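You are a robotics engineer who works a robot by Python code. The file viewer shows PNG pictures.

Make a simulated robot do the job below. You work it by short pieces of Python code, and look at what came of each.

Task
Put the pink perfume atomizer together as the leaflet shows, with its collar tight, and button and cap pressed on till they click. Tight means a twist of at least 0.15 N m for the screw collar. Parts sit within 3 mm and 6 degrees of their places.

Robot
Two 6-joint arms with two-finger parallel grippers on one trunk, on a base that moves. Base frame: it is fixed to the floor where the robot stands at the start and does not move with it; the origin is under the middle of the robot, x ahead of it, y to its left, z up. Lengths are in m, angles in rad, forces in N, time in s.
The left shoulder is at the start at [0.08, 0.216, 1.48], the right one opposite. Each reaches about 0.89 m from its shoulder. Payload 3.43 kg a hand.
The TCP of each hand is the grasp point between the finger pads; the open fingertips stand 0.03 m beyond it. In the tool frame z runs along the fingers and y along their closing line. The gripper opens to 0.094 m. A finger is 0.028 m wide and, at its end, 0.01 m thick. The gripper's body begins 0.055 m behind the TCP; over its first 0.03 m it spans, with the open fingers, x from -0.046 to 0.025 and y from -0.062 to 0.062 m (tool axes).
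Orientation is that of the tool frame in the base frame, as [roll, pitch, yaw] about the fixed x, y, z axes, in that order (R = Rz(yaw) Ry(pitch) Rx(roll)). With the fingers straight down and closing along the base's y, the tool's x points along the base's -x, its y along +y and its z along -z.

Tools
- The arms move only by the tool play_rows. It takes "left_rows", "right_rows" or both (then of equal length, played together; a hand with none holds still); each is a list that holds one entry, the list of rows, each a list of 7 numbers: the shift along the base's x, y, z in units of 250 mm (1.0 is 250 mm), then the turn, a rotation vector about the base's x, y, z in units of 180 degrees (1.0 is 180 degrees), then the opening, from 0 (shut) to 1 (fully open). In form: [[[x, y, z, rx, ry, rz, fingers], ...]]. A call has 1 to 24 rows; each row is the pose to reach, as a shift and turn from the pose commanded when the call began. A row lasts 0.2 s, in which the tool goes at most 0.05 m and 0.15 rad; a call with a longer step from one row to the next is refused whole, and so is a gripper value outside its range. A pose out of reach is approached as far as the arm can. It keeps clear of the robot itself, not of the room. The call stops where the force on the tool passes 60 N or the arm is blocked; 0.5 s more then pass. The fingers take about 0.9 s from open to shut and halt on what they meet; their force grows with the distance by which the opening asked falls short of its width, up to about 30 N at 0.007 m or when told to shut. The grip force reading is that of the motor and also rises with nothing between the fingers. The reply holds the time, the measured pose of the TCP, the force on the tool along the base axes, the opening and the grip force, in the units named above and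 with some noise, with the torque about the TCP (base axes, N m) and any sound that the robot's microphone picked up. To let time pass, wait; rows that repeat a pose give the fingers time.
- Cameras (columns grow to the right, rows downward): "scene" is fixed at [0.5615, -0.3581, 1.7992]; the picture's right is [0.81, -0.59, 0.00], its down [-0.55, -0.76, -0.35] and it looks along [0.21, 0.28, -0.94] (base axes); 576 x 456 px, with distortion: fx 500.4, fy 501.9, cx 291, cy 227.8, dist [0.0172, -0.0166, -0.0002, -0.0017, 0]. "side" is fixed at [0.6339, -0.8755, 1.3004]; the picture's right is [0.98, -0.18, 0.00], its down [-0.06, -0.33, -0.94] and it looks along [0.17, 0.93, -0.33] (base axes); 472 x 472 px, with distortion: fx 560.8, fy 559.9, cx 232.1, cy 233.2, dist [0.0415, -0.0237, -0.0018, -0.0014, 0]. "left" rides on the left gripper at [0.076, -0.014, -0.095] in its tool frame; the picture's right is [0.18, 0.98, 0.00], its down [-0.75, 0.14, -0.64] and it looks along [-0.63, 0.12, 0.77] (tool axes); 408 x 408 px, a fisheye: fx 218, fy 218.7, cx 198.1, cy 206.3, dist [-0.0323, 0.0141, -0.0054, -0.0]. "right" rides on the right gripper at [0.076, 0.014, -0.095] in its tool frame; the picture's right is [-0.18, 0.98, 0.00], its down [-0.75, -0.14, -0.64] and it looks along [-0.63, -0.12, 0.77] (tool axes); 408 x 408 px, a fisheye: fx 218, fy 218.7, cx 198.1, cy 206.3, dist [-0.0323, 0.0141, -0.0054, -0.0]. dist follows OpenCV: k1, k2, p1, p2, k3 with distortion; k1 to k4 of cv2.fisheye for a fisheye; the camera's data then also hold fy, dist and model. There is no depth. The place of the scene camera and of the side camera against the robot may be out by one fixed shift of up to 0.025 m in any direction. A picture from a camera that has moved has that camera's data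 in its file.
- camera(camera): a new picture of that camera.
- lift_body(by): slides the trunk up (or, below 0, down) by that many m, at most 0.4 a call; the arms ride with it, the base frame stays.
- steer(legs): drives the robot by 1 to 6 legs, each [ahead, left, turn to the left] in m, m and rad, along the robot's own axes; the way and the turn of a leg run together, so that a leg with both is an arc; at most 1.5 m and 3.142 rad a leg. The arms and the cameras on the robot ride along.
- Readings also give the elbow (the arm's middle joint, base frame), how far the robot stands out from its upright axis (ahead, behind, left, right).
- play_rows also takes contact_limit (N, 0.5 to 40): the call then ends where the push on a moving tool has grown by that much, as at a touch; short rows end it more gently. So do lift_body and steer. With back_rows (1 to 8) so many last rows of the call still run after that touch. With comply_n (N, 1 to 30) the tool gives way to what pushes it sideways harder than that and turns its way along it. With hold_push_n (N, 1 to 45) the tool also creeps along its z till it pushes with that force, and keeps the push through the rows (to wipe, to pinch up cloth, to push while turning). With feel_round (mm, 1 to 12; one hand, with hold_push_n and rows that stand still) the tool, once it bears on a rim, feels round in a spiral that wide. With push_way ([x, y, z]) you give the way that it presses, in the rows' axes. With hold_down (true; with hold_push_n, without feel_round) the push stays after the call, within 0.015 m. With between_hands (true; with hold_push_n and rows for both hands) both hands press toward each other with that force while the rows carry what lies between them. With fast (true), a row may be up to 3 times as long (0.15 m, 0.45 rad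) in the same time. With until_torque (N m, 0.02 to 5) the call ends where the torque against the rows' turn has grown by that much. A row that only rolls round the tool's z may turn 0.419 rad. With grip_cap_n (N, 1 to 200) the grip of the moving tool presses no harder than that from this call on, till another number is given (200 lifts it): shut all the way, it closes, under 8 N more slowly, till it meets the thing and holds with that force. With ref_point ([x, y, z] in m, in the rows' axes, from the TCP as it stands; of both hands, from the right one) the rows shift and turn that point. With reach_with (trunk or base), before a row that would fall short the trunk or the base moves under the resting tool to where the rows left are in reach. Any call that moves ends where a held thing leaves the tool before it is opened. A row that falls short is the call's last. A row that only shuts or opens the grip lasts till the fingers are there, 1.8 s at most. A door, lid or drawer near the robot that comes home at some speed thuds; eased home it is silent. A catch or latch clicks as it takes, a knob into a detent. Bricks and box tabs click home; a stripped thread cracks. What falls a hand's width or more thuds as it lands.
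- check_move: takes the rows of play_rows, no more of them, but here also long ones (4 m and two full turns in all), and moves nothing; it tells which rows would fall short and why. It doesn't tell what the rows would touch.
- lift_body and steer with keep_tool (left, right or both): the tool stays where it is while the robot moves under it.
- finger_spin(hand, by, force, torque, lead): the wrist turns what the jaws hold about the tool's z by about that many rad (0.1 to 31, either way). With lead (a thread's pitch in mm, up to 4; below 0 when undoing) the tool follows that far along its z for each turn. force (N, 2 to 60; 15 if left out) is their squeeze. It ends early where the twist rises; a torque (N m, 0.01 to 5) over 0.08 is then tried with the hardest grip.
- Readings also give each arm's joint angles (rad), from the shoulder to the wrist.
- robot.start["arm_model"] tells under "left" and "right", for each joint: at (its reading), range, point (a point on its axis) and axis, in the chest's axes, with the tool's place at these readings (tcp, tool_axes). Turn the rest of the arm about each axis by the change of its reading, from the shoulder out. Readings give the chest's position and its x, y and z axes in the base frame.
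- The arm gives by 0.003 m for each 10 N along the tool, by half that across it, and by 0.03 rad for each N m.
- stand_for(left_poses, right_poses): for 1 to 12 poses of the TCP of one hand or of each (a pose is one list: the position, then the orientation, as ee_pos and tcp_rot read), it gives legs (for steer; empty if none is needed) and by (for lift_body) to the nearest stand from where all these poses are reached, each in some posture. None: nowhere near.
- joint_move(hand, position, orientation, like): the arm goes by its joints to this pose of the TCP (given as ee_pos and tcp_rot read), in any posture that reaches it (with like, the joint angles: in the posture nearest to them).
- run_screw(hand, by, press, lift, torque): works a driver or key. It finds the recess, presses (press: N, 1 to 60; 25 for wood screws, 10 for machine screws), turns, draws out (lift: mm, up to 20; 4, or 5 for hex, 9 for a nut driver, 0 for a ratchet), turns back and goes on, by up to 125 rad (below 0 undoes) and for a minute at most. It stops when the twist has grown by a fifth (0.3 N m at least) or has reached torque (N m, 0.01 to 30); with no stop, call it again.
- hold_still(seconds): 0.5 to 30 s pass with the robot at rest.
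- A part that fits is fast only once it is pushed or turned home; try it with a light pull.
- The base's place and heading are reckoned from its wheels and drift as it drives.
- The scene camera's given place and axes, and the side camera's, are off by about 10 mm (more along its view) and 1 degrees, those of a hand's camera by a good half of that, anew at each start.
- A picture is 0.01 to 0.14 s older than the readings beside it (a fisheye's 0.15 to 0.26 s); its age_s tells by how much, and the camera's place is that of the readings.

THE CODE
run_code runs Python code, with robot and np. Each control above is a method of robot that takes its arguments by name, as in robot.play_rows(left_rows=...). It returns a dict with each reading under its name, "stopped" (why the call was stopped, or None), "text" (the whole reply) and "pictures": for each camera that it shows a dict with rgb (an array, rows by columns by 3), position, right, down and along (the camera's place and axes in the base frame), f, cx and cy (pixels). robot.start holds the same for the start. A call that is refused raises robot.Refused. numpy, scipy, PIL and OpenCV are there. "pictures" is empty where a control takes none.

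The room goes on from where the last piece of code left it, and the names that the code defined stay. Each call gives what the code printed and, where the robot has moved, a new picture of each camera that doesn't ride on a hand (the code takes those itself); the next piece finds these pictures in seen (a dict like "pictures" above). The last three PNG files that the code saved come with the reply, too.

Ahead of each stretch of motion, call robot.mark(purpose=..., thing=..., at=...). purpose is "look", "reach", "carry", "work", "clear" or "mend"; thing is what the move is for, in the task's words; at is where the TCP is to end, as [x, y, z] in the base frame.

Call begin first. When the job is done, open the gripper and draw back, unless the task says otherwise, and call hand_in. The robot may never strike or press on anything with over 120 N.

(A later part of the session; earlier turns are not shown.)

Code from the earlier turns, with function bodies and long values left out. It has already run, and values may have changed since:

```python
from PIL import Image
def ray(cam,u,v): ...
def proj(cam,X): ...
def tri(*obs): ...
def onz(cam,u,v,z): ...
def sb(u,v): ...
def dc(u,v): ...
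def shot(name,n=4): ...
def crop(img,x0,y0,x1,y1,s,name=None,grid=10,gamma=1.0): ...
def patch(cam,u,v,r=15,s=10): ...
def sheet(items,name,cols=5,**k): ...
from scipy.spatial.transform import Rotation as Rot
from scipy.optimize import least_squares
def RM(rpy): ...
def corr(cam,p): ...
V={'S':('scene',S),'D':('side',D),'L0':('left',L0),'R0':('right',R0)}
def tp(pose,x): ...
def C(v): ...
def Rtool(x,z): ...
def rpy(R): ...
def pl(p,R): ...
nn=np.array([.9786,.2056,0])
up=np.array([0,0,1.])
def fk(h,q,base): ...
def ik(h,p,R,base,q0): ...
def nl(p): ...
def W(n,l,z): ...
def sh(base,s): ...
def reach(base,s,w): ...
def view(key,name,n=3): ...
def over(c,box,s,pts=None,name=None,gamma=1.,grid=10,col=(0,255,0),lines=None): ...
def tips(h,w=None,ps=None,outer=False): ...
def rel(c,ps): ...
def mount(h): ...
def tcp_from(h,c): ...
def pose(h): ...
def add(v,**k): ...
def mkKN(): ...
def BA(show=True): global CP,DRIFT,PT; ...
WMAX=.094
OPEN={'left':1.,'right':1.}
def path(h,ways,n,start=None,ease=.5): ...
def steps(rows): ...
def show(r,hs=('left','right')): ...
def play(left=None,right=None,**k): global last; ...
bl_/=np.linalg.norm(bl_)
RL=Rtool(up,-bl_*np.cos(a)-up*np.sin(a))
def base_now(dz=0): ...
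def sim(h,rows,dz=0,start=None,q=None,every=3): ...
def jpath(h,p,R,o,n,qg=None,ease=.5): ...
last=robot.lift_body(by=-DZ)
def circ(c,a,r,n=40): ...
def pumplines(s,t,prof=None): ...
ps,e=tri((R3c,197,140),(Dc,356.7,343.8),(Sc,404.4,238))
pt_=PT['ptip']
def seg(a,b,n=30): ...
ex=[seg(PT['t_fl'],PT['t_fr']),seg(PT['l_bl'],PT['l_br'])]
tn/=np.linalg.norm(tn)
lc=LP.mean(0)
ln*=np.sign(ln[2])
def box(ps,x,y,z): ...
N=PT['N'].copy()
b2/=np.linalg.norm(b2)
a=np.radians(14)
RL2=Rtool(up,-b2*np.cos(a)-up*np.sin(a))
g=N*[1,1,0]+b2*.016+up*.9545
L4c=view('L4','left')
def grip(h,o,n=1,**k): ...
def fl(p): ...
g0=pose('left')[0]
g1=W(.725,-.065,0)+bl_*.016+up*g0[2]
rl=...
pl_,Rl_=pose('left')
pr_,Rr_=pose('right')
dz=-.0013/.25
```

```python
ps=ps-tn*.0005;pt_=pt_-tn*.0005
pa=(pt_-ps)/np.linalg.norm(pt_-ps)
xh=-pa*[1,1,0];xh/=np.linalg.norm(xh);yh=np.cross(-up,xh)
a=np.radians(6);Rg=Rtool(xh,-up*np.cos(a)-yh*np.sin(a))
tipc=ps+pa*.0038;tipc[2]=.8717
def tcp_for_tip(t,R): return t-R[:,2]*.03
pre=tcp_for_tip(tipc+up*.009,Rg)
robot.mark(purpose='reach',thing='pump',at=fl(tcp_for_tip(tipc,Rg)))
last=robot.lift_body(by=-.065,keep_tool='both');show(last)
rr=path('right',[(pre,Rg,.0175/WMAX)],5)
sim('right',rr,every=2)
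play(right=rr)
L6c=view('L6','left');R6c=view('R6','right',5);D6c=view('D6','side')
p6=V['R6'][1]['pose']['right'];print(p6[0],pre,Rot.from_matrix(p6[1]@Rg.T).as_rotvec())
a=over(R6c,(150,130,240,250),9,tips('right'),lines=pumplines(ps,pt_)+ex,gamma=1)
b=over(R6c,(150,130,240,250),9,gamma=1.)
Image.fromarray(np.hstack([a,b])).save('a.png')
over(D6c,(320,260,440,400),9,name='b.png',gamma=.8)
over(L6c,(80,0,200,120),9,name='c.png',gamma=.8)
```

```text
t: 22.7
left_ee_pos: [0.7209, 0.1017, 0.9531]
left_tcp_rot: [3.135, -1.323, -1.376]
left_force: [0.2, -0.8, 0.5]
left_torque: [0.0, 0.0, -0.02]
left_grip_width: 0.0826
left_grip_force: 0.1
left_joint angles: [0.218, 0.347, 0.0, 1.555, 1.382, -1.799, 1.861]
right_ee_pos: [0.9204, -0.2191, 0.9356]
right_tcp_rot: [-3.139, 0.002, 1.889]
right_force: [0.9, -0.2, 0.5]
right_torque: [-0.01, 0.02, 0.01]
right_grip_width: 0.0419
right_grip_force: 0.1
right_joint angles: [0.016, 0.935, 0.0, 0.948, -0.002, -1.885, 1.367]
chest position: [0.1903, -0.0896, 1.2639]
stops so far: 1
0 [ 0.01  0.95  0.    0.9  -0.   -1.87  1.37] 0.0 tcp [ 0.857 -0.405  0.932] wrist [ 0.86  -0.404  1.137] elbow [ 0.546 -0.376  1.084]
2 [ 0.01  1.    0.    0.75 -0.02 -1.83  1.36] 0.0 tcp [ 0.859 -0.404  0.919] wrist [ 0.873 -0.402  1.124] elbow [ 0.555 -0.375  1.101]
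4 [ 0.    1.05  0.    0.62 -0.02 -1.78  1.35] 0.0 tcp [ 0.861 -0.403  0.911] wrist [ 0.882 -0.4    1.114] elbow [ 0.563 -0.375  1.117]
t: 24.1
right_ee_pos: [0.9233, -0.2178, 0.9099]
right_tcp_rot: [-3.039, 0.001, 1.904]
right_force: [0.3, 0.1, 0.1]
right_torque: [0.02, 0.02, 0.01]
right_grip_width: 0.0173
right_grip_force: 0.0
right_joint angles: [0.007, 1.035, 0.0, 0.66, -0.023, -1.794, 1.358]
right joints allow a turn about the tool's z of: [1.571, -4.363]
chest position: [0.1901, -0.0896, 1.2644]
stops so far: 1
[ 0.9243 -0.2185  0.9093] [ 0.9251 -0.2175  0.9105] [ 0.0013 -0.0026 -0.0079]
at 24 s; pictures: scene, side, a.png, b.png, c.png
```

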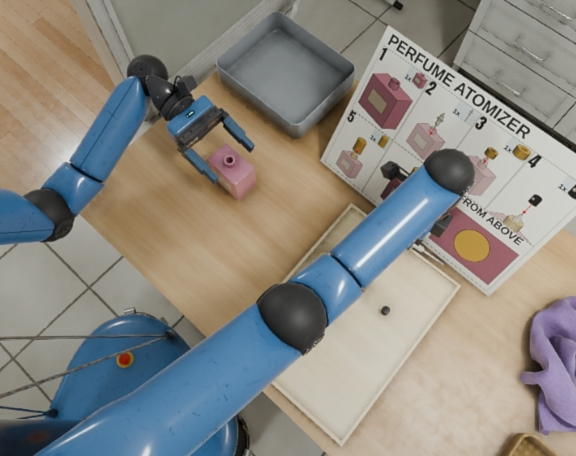

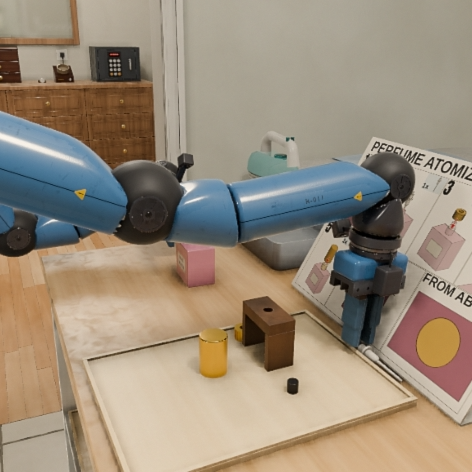

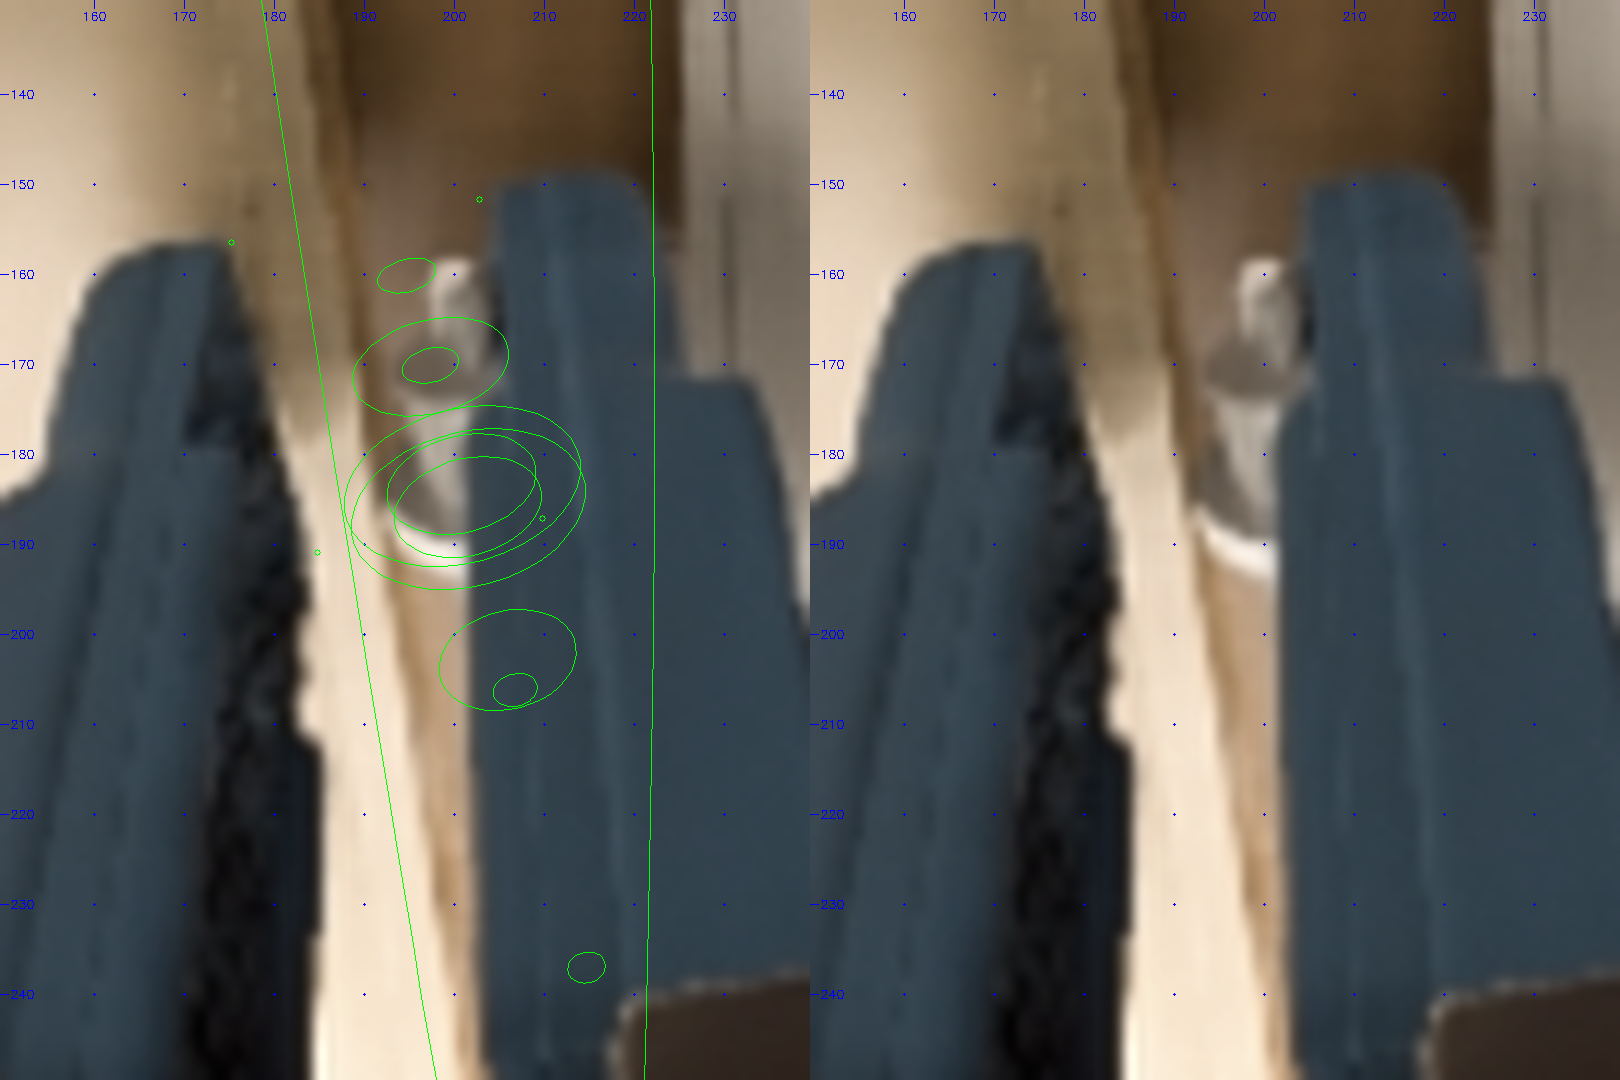

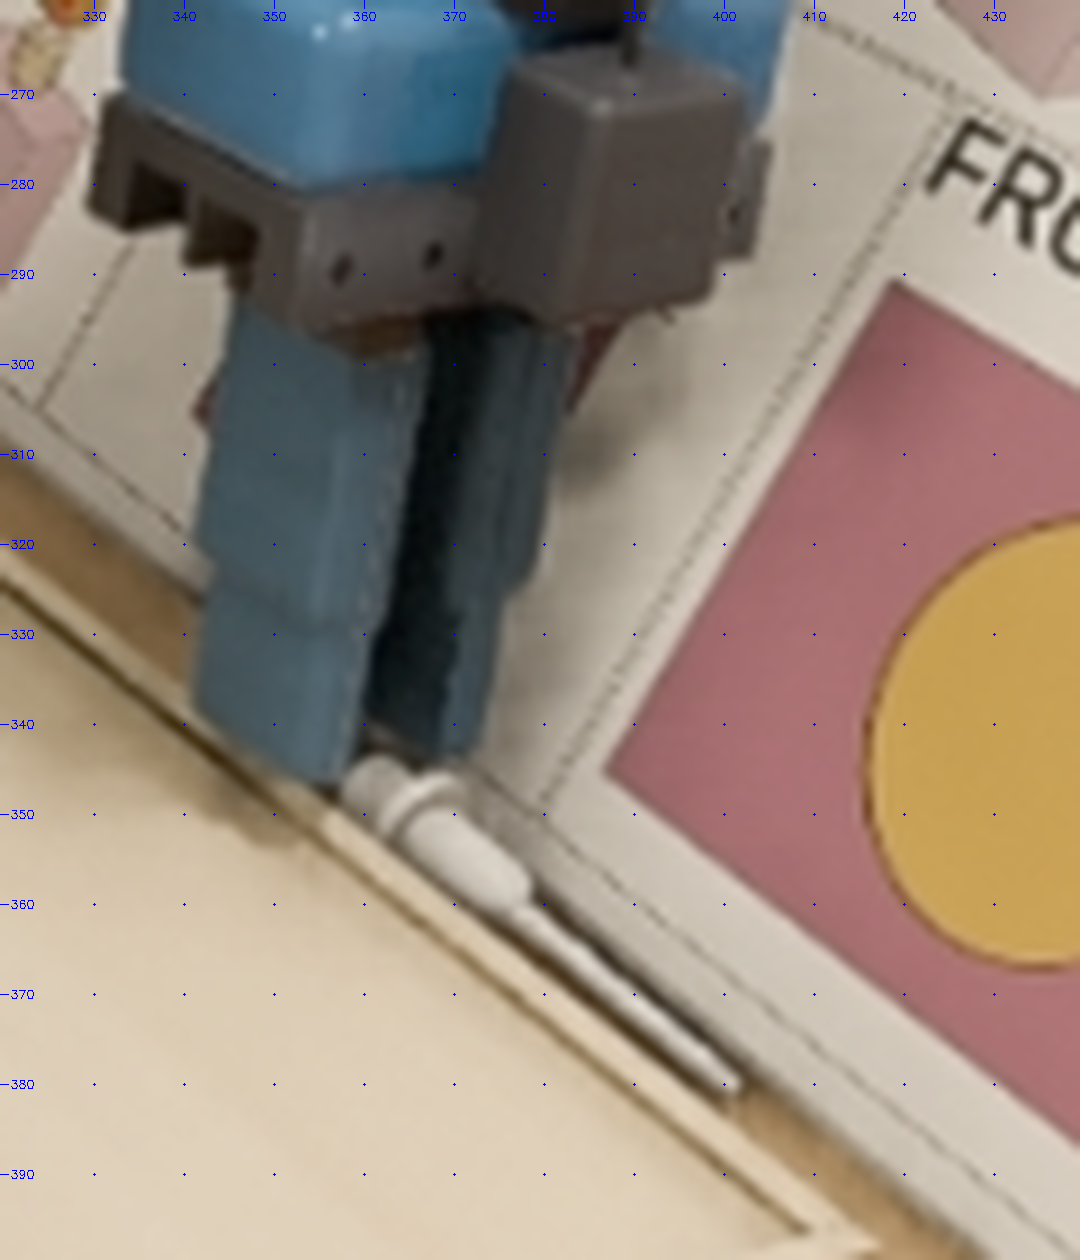

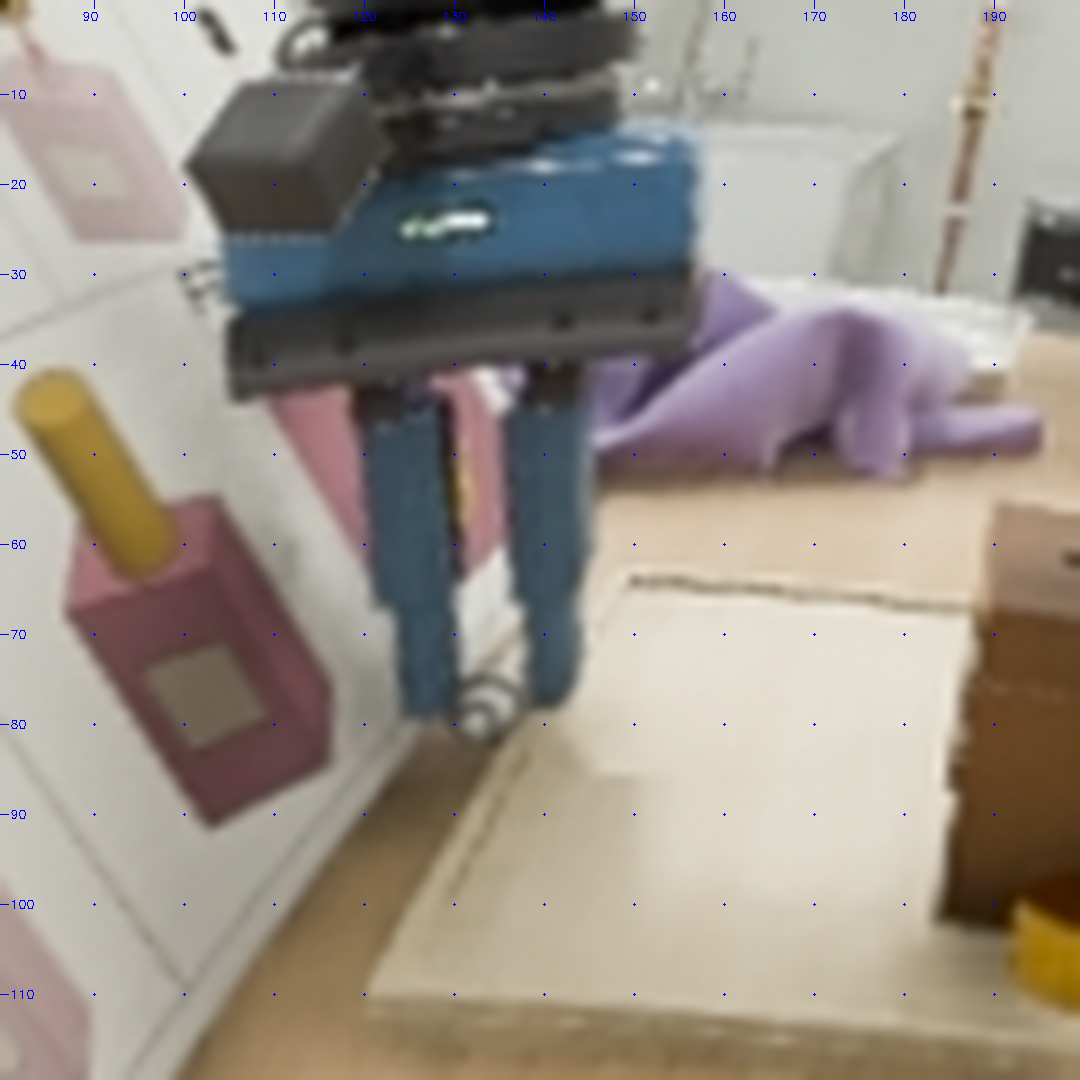

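```python
def fing(ps,w,off=np.zeros(3)):
    o=[]
    for s in(1,-1): o+=box((ps[0]+off,ps[1]),(-.014,.014),(s*w/2,s*(w/2+.01)),(.008,.03))
    return o
w=last['right_grip_width']+.001
a=over(D6c,(335,315,385,365),16,lines=fing(p6,w),gamma=.8)
b=over(D6c,(335,315,385,365),16,lines=fing(p6,w,-yh*.003),gamma=.8)
Image.fromarray(np.hstack([a,b])).save('a.png')
allp=np.array([PT[k] for k in PT if k[0] not in 'bBNn' or k=='but'])
over(R6c,(0,0,408,300),4,np.vstack([allp,tips('right')]),'b.png',grid=20)
over(L6c,(60,20,360,280),5,np.vstack([allp,tips('left'),tips('right')]),'c.png',grid=20)
```

```text
at 24 s; pictures: a.png, b.png, c.png
```

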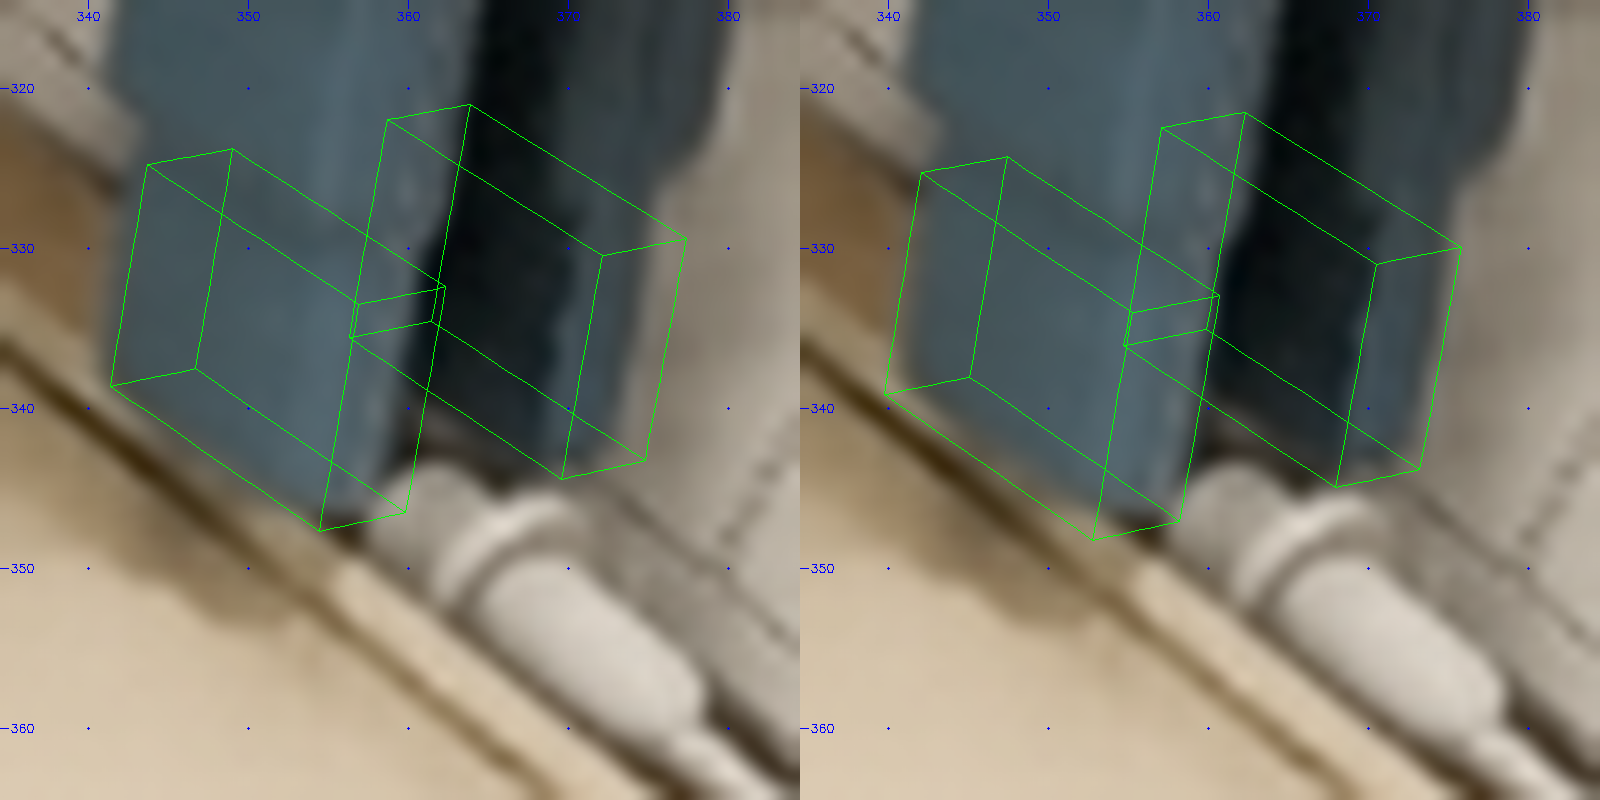

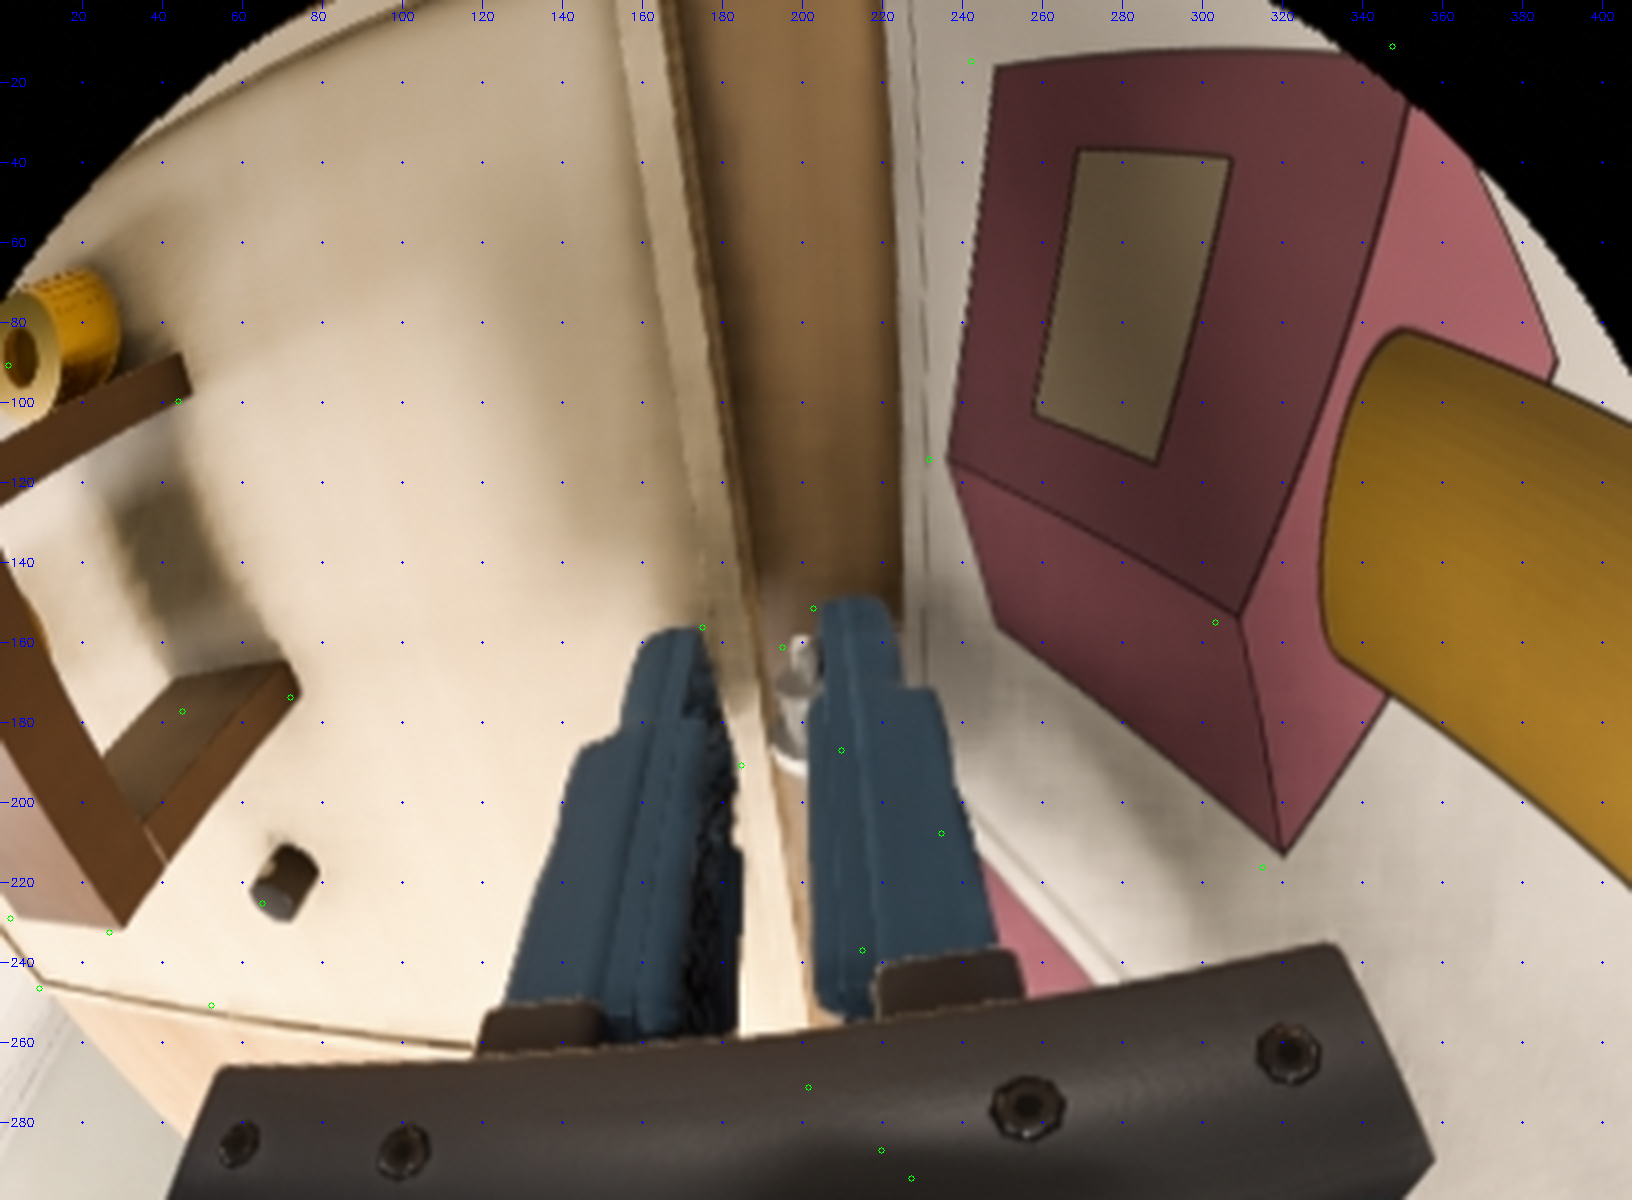

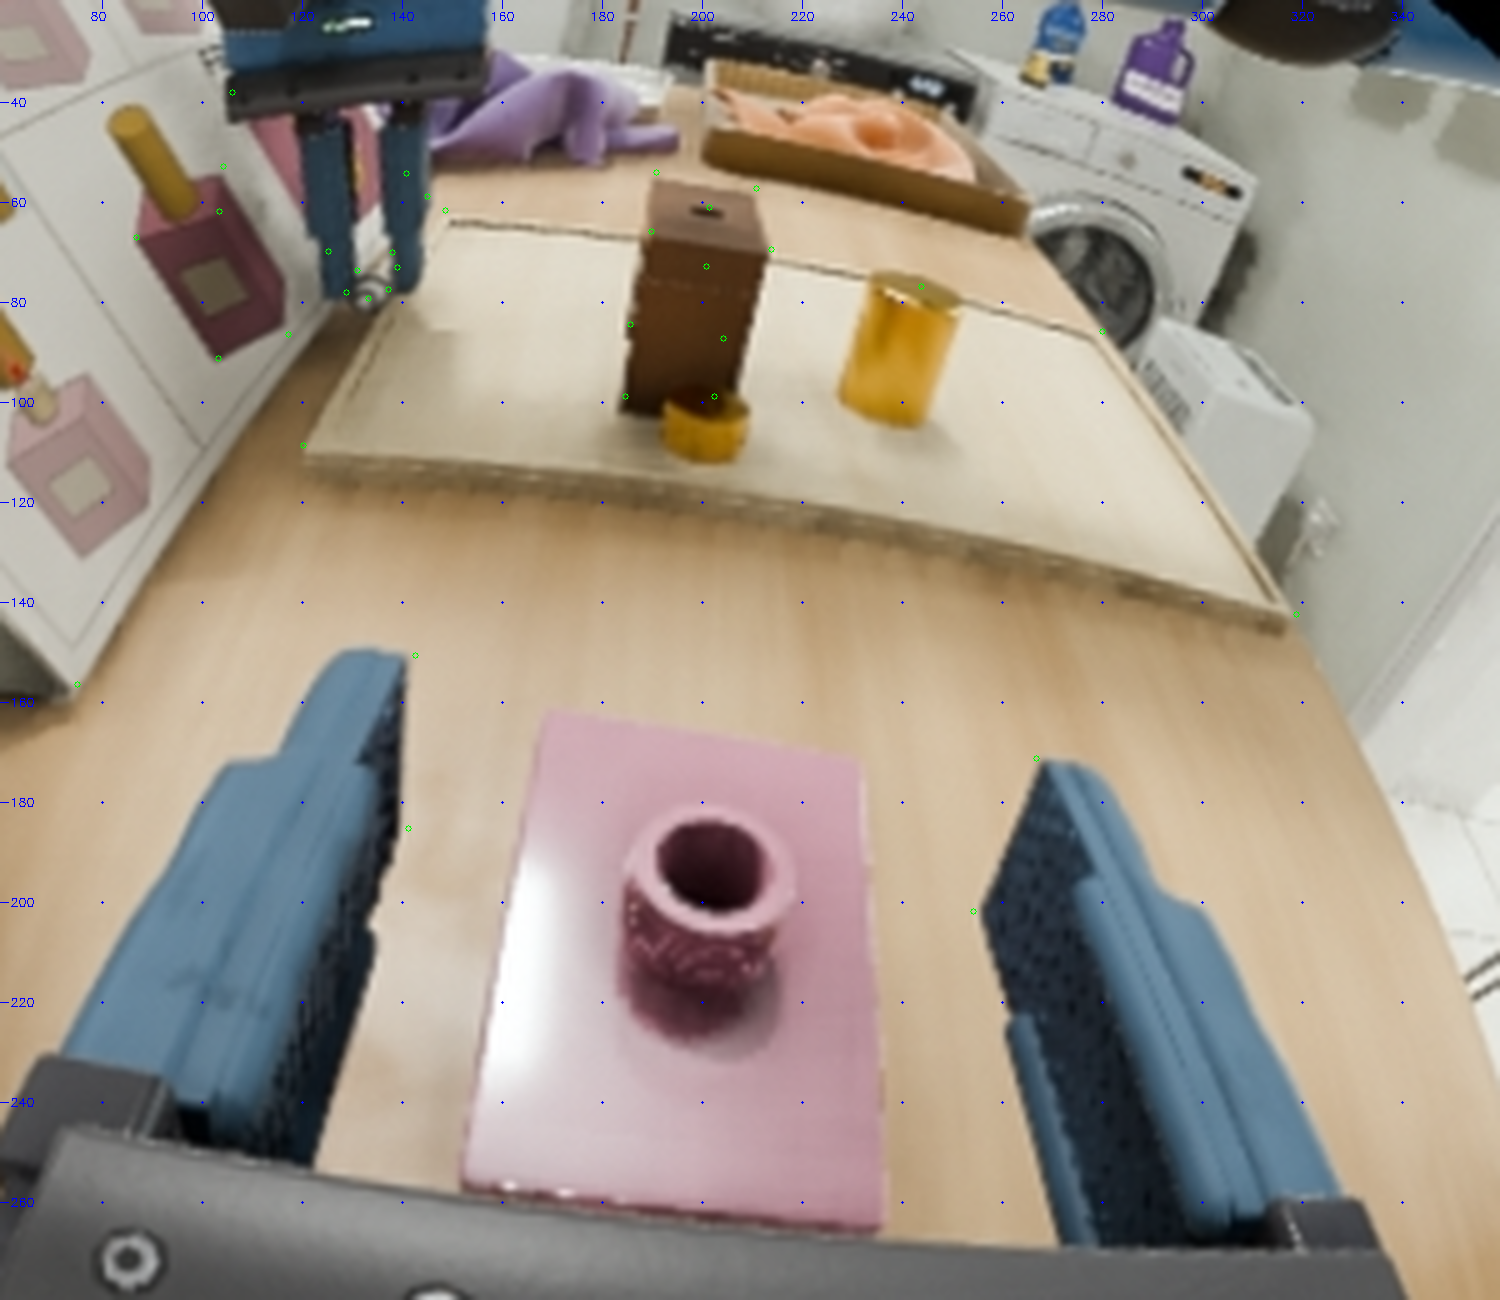

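```python
def pnp(v,h,obs,rs=.01):
    c=C(v);p0,R0_=V[v][1]['pose'][h];X=np.array([PT[k] if isinstance(k,str) else k for k,_ in obs]);uv=np.array([u for _,u in obs])
    def mv(x):
        Rr=Rot.from_rotvec(x[3:]).as_matrix();d=dict(c);d['position']=p0+x[:3]+Rr@(c['position']-p0)
        for k in('right','down','along'): d[k]=Rr@c[k]
        return d
    s=least_squares(lambda x:np.r_[(proj(mv(x),X)-uv).ravel()/.5,x[:3]/.003,x[3:]/rs],np.zeros(6),x_scale=.001)
    print('offset',s.x,'rms',np.sqrt(((proj(mv(s.x),X)-uv)**2).mean()))
    return mv(s.x),(p0+s.x[:3],Rot.from_rotvec(s.x[3:]).as_matrix()@R0_)
q4=lambda u,v:((u+.5)/4-.5,(v+.5)/4-.5)
R6t,p6t=pnp('R6','right',[('k1',q4(995,66)),('k3',q4(947,458)),('k5',q4(1239,616)),('k4',q4(1284,855)),('sb1',q4(192,394)),('sb2',q4(301,692)),('s_fr',q4(123,929)),('but',q4(271,900)),('collar',q4(20,358))])
def intool(X,p): return (np.array(X)-p[0])@p[1]
print('pump in tool',intool([ps,ps+pa*.0085,ps+pa*.0195,pt_],p6t))
print('tip now',tp(p6t,[0,0,.03]),'target',tipc)
a=over(R6t,(150,130,240,250),9,tips('right',ps=p6t),lines=pumplines(ps,pt_)+ex,gamma=.8,name='a.png')
```

```text
offset [-0.0031 -0.0006  0.0016  0.0026 -0.0037  0.0012] rms 0.2198207178372111
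pump in tool [[ 0.0039  0.0047  0.0389]
 [-0.0045  0.0049  0.0398]
 [-0.0155  0.0051  0.0409]
 [-0.084   0.0062  0.0477]]
tip now [ 0.9185 -0.22    0.8811] target [ 0.9221 -0.2186  0.8717]
at 24 s; pictures: a.png
```

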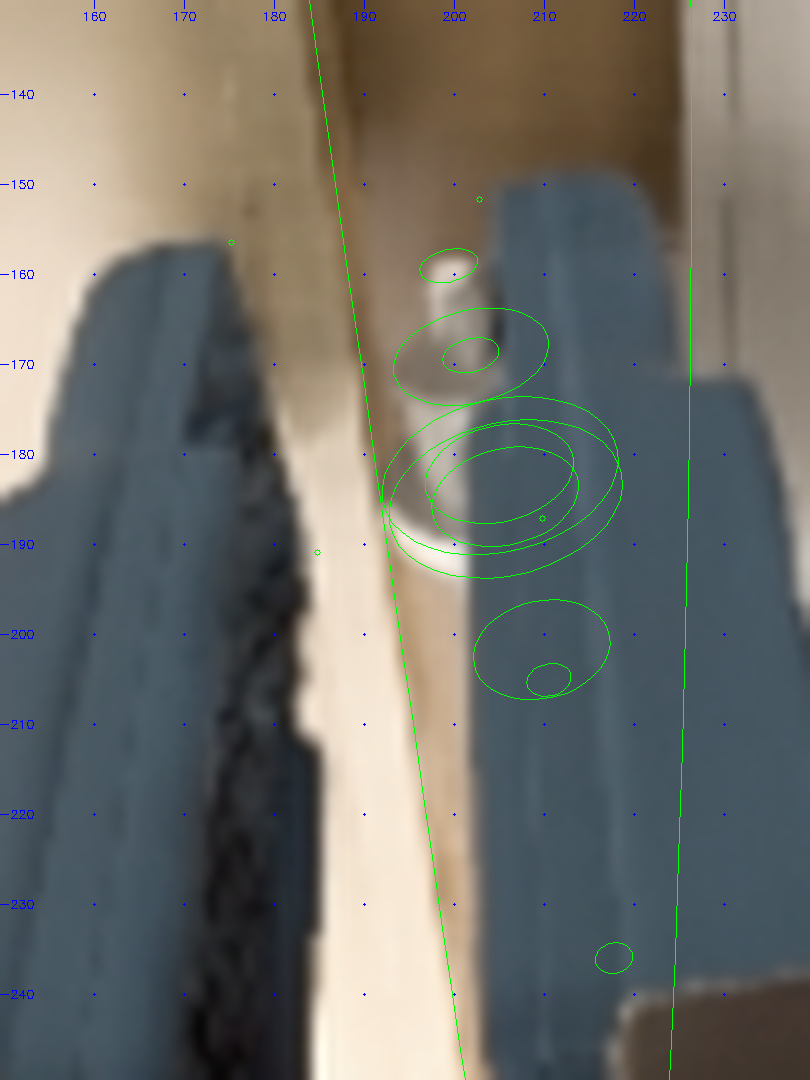

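```python
def row(d,o,rv=(0,0,0)): return [*map(float,np.array(d)/.25),*map(float,np.array(rv)/np.pi),float(o)]
dxy=np.array([.0036,.0014,0])-yh*.0003+xh*.0002
o=OPEN['right']
rows=[row(dxy*.7-up*.001,o),row(dxy-up*.003,o),row(dxy-up*.0055,o),row(dxy-up*.0075,o)]+[row(dxy-up*z,o) for z in np.arange(.0085,.0131,.0006)]
robot.mark(purpose='reach',thing='pump',at=fl(p6[0]+dxy-up*.0105))
play(right=rows,contact_limit=2.5)
R7c=view('R7','right',4);D7c=view('D7','side');L7c=view('L7','left')
p7=V['R7'][1]['pose']['right'];print(p7[0]-p6[0])
over(R7c,(0,0,408,300),4,np.vstack([allp,tips('right')]),'a.png',grid=20)
a=over(R7c,(150,130,240,230),9,gamma=.7);b=over(D7c,(330,310,390,370),15,gamma=.8)
Image.fromarray(np.hstack([a,b])).save('b.png')
over(L7c,(100,40,160,100),14,name='c.png',gamma=.8)
```

```text
t: 25.6
right_ee_pos: [0.9274, -0.2175, 0.9034]
right_tcp_rot: [-3.041, 0.001, 1.904]
right_force: [-1.4, -0.1, -0.4]
right_torque: [0.0, 0.0, -0.01]
right_grip_width: 0.017
right_grip_force: 0.1
right_joint angles: [0.005, 1.065, 0.0, 0.581, -0.021, -1.744, 1.36]
right joints allow a turn about the tool's z of: [1.571, -4.363]
chest position: [0.19, -0.0896, 1.2644]
stops so far: 1
stopped in row 5 (right hand): the force on the tool changed by as much as was asked; the commanded pose now lies on the row's line, as far along as the tool got
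[ 0.0029  0.0016 -0.0054]
at 26 s; pictures: scene, side, a.png, b.png, c.png
```

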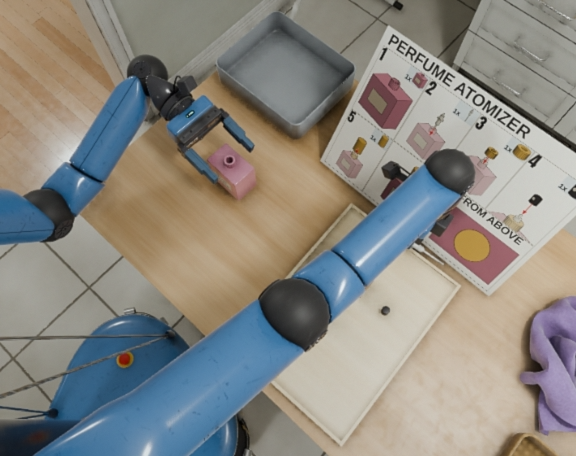

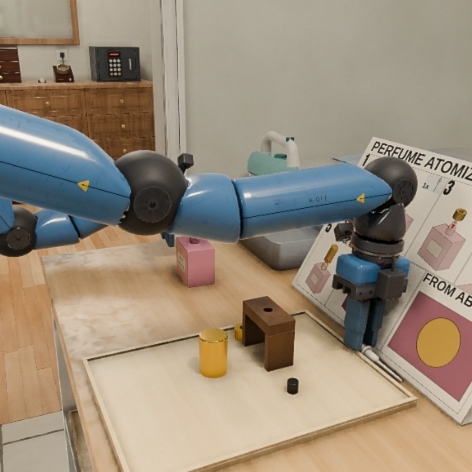

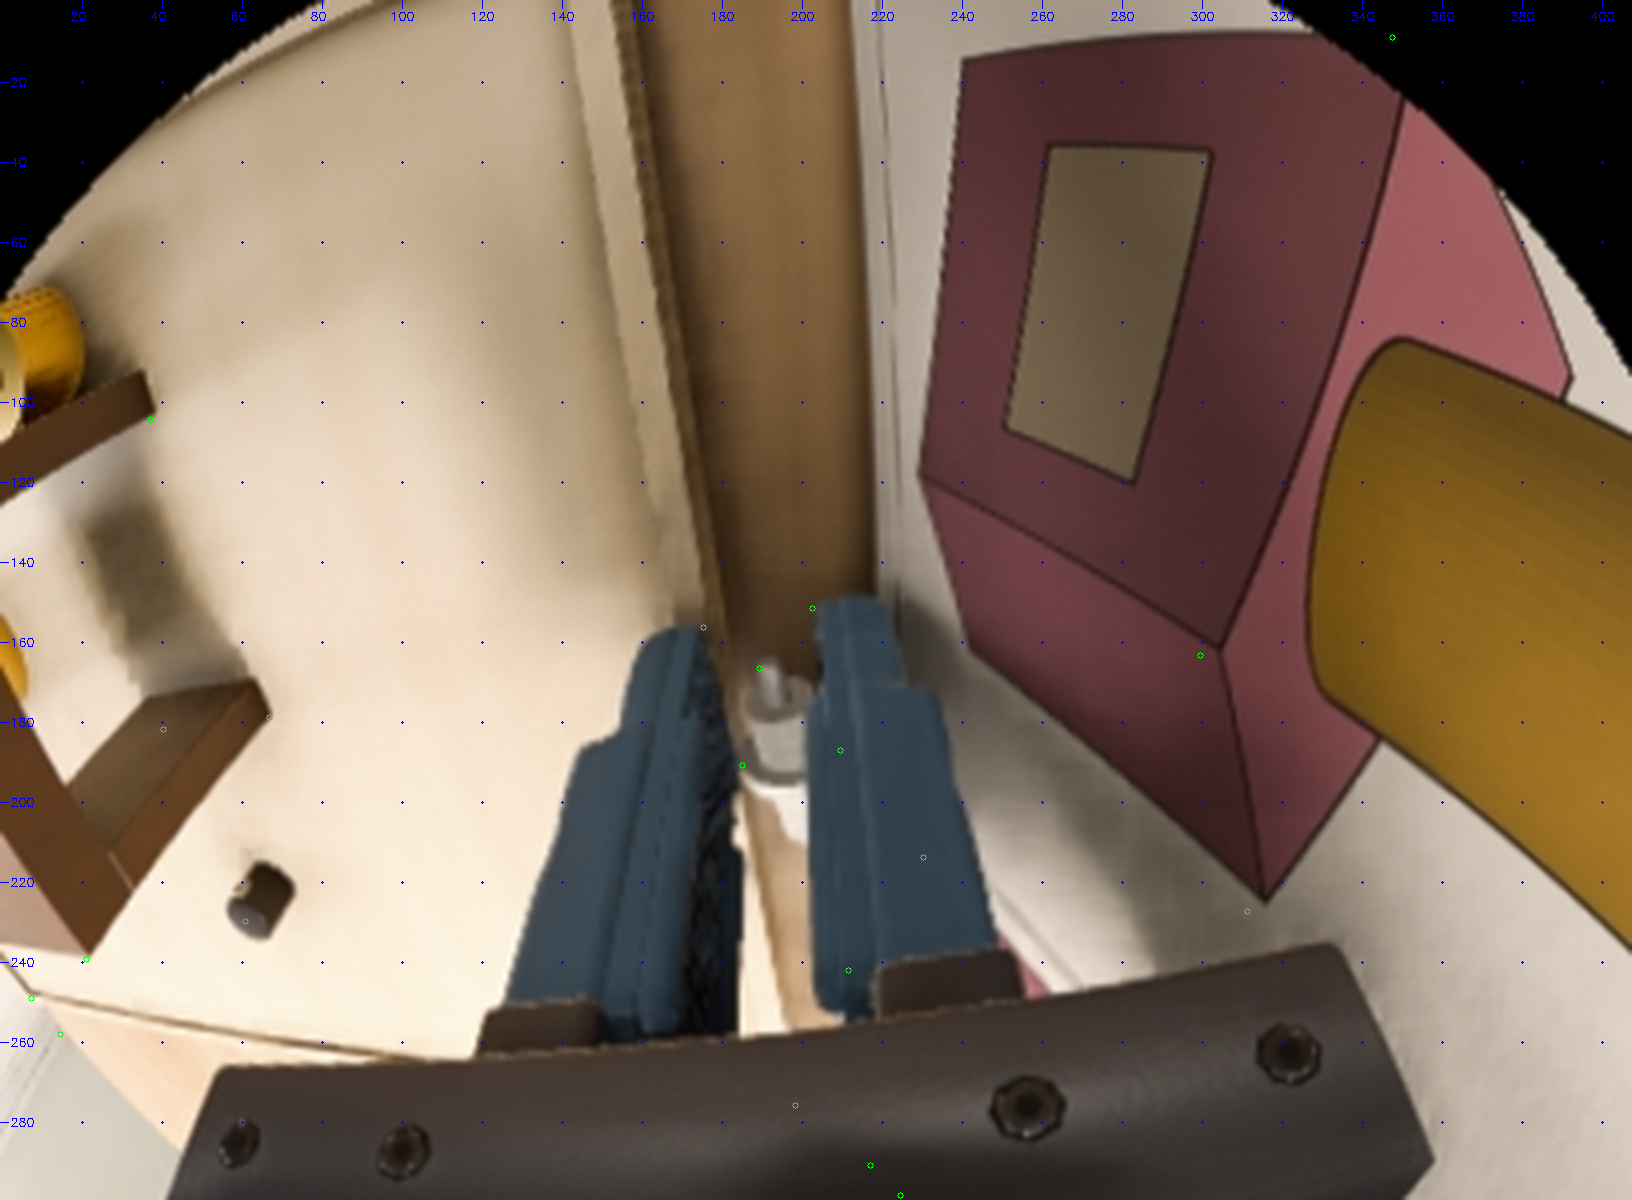

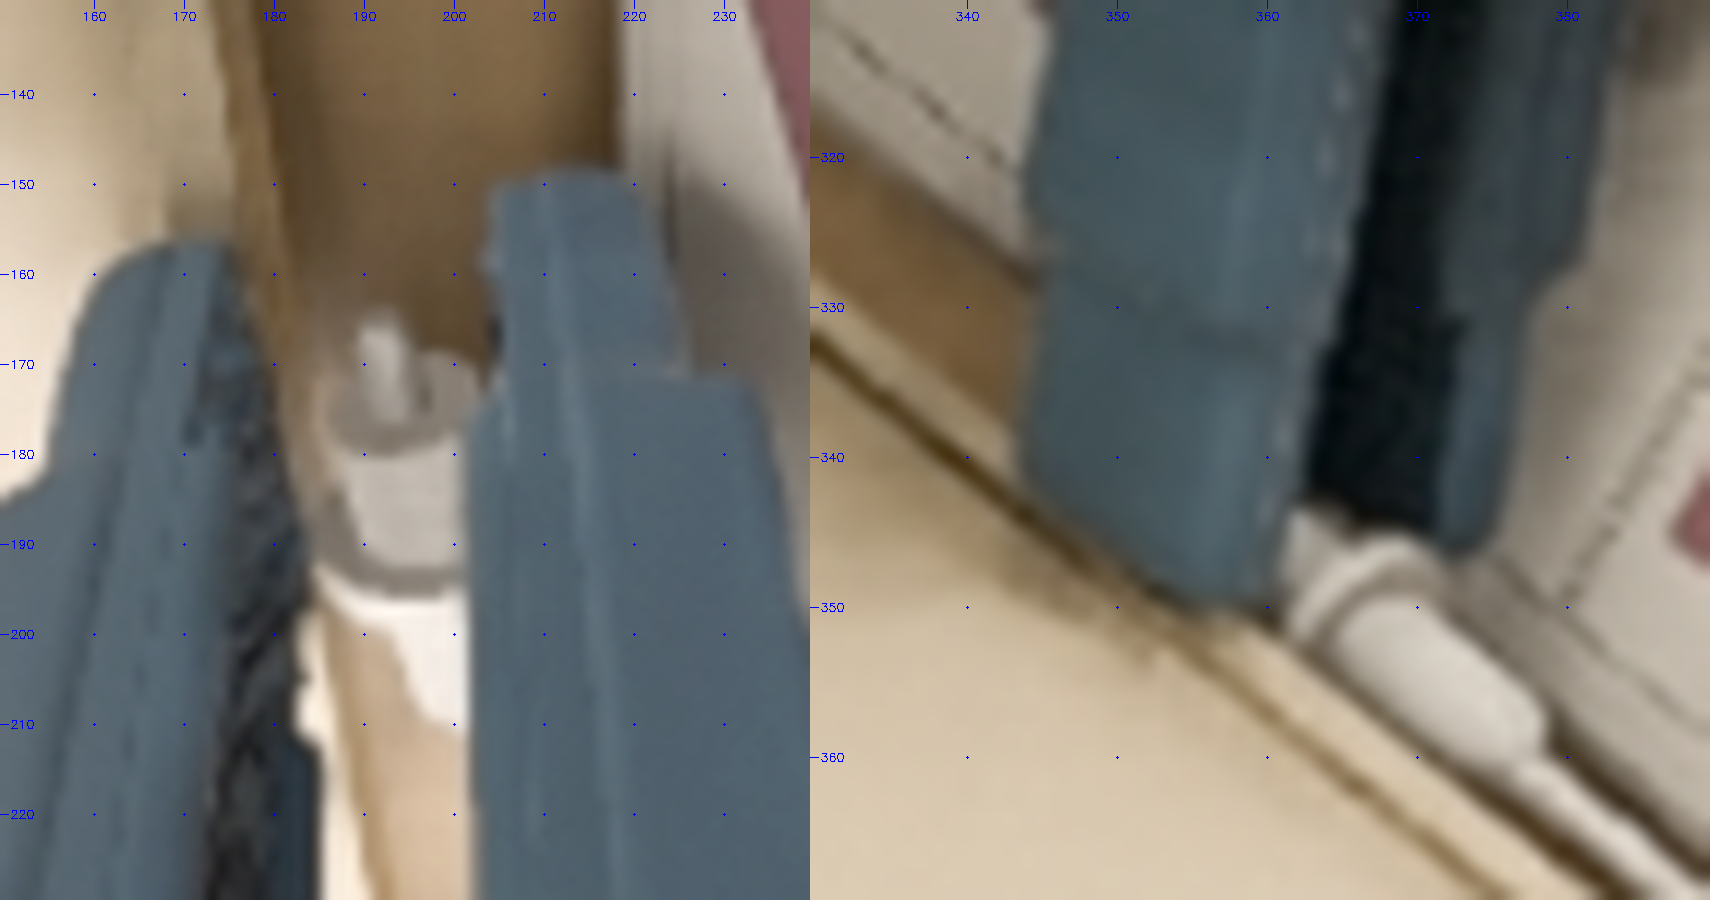

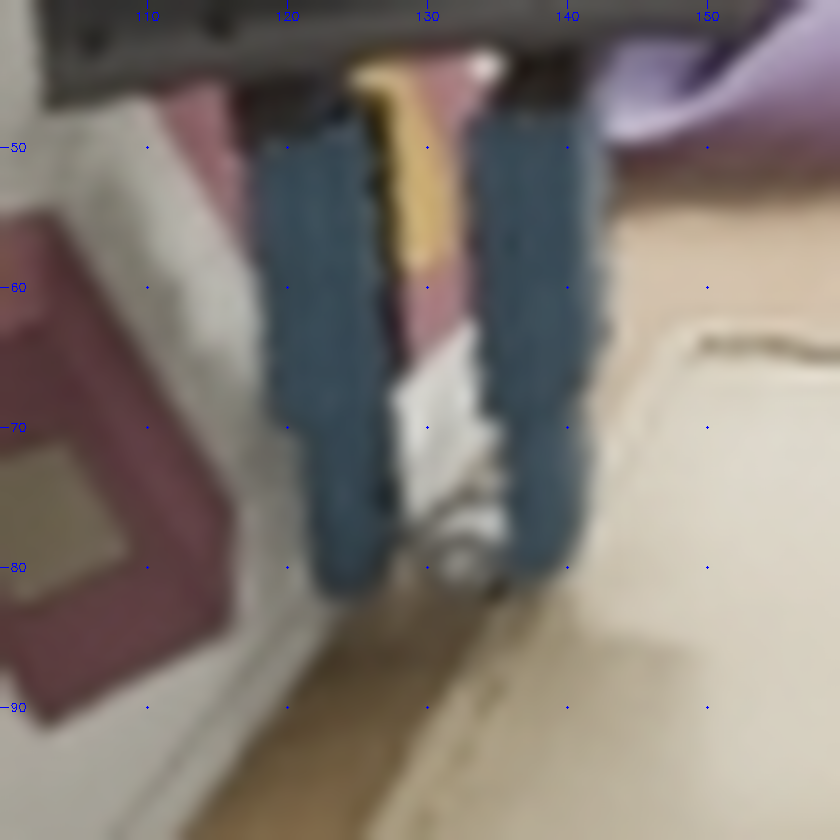

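```python
R7t,p7t=pnp('R7','right',[('k1',q4(963,59)),('k3',q4(919,474)),('k5',q4(1220,650)),('k4',q4(1266,902)),('sb1',q4(156,413)),('sb2',q4(272,714)),('s_fr',q4(91,956)),('but',q4(250,919))])
print('pump in tool',intool([ps,ps+pa*.0085,ps+pa*.0195,pt_],p7t))
print('tip now',tp(p7t,[0,0,.03]),'target',tipc)
def clear(p):
    for n,x in[('far tip',[-.014,.019,.03]),('far step',[-.015,.0255,.006]),('rail',[-.025,.048,-.055]),('box',[-.046,.02,-.06]),('cam',[.09,.035,-.085])]:
        print(n,round((tp(p,x)-lc)@ln,4))
clear(p7t)
PROF=[(0,.0022),(.0085,.0022),(.0085,.0063),(.0195,.0063),(.0195,.0097),(.023,.0097),(.023,.0061),(.040,.0061),(.044,.002),(.088,.002)]
over(R7t,(150,130,240,230),10,tips('right',ps=p7t),lines=pumplines(ps,pt_)+ex,gamma=.8,name='a.png')
```

```text
offset [-0.0018 -0.0009  0.0004  0.0025 -0.003   0.0015] rms 0.32193800818070384
pump in tool [[ 0.004  -0.0002  0.0328]
 [-0.0044 -0.0001  0.0336]
 [-0.0154  0.0001  0.0347]
 [-0.0839  0.0012  0.0415]]
tip now [ 0.9227 -0.2187  0.8744] target [ 0.9221 -0.2186  0.8717]
far tip 0.0015
far step 0.0053
rail 0.0085
box 0.0336
cam 0.0455
at 26 s; pictures: a.png
```

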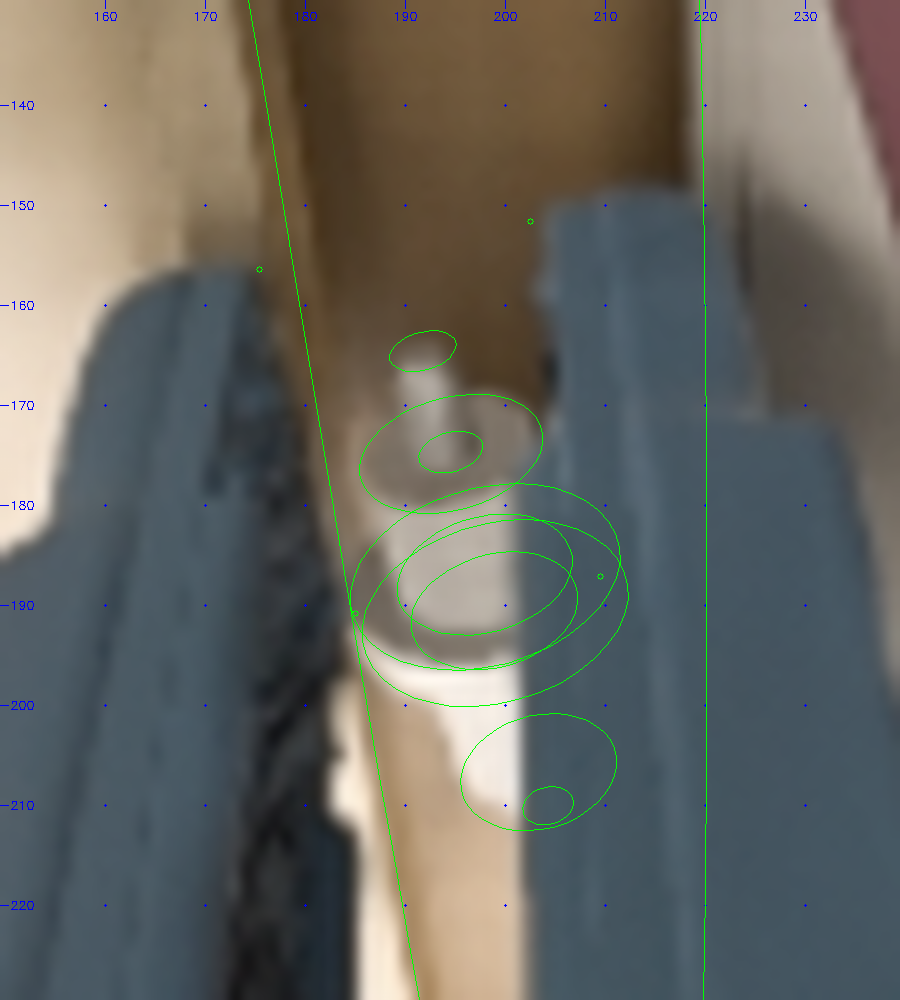

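```python
o=.0142/WMAX
dxy=-yh*.0009
rows=[row(dxy,o)]+[row(dxy-up*z,o) for z in np.arange(.0005,.0051,.0005)]
robot.mark(purpose='reach',thing='pump',at=fl(p7[0]+dxy-up*.004))
play(right=rows,contact_limit=4)
R8c=view('R8','right',4);D8c=view('D8','side');L8c=view('L8','left')
p8=V['R8'][1]['pose']['right'];print(p8[0]-p7[0])
over(R8c,(0,0,408,300),4,np.vstack([allp,tips('right')]),'a.png',grid=20)
a=over(R8c,(150,130,240,230),9,gamma=.7);b=over(D8c,(330,310,390,370),15,gamma=.8)
Image.fromarray(np.hstack([a,b])).save('b.png')
over(L8c,(100,40,160,100),14,name='c.png',gamma=.8)
```

```text
t: 28.6
right_ee_pos: [0.9275, -0.218, 0.9015]
right_tcp_rot: [-3.042, 0.0, 1.913]
right_force: [1.6, 1.1, 2.1]
right_torque: [0.09, -0.01, -0.06]
right_grip_width: 0.0139
right_grip_force: 0.2
right_joint angles: [0.007, 1.056, 0.0, 0.592, -0.021, -1.745, 1.351]
right joints allow a turn about the tool's z of: [1.571, -4.363]
chest position: [0.1899, -0.0894, 1.2644]
stops so far: 1
stopped in row 11 (right hand): the force on the tool changed by as much as was asked; the commanded pose now lies on the row's line, as far along as the tool got
[-0.0017 -0.0007 -0.0007]
at 29 s; pictures: scene, side, a.png, b.png, c.png
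```

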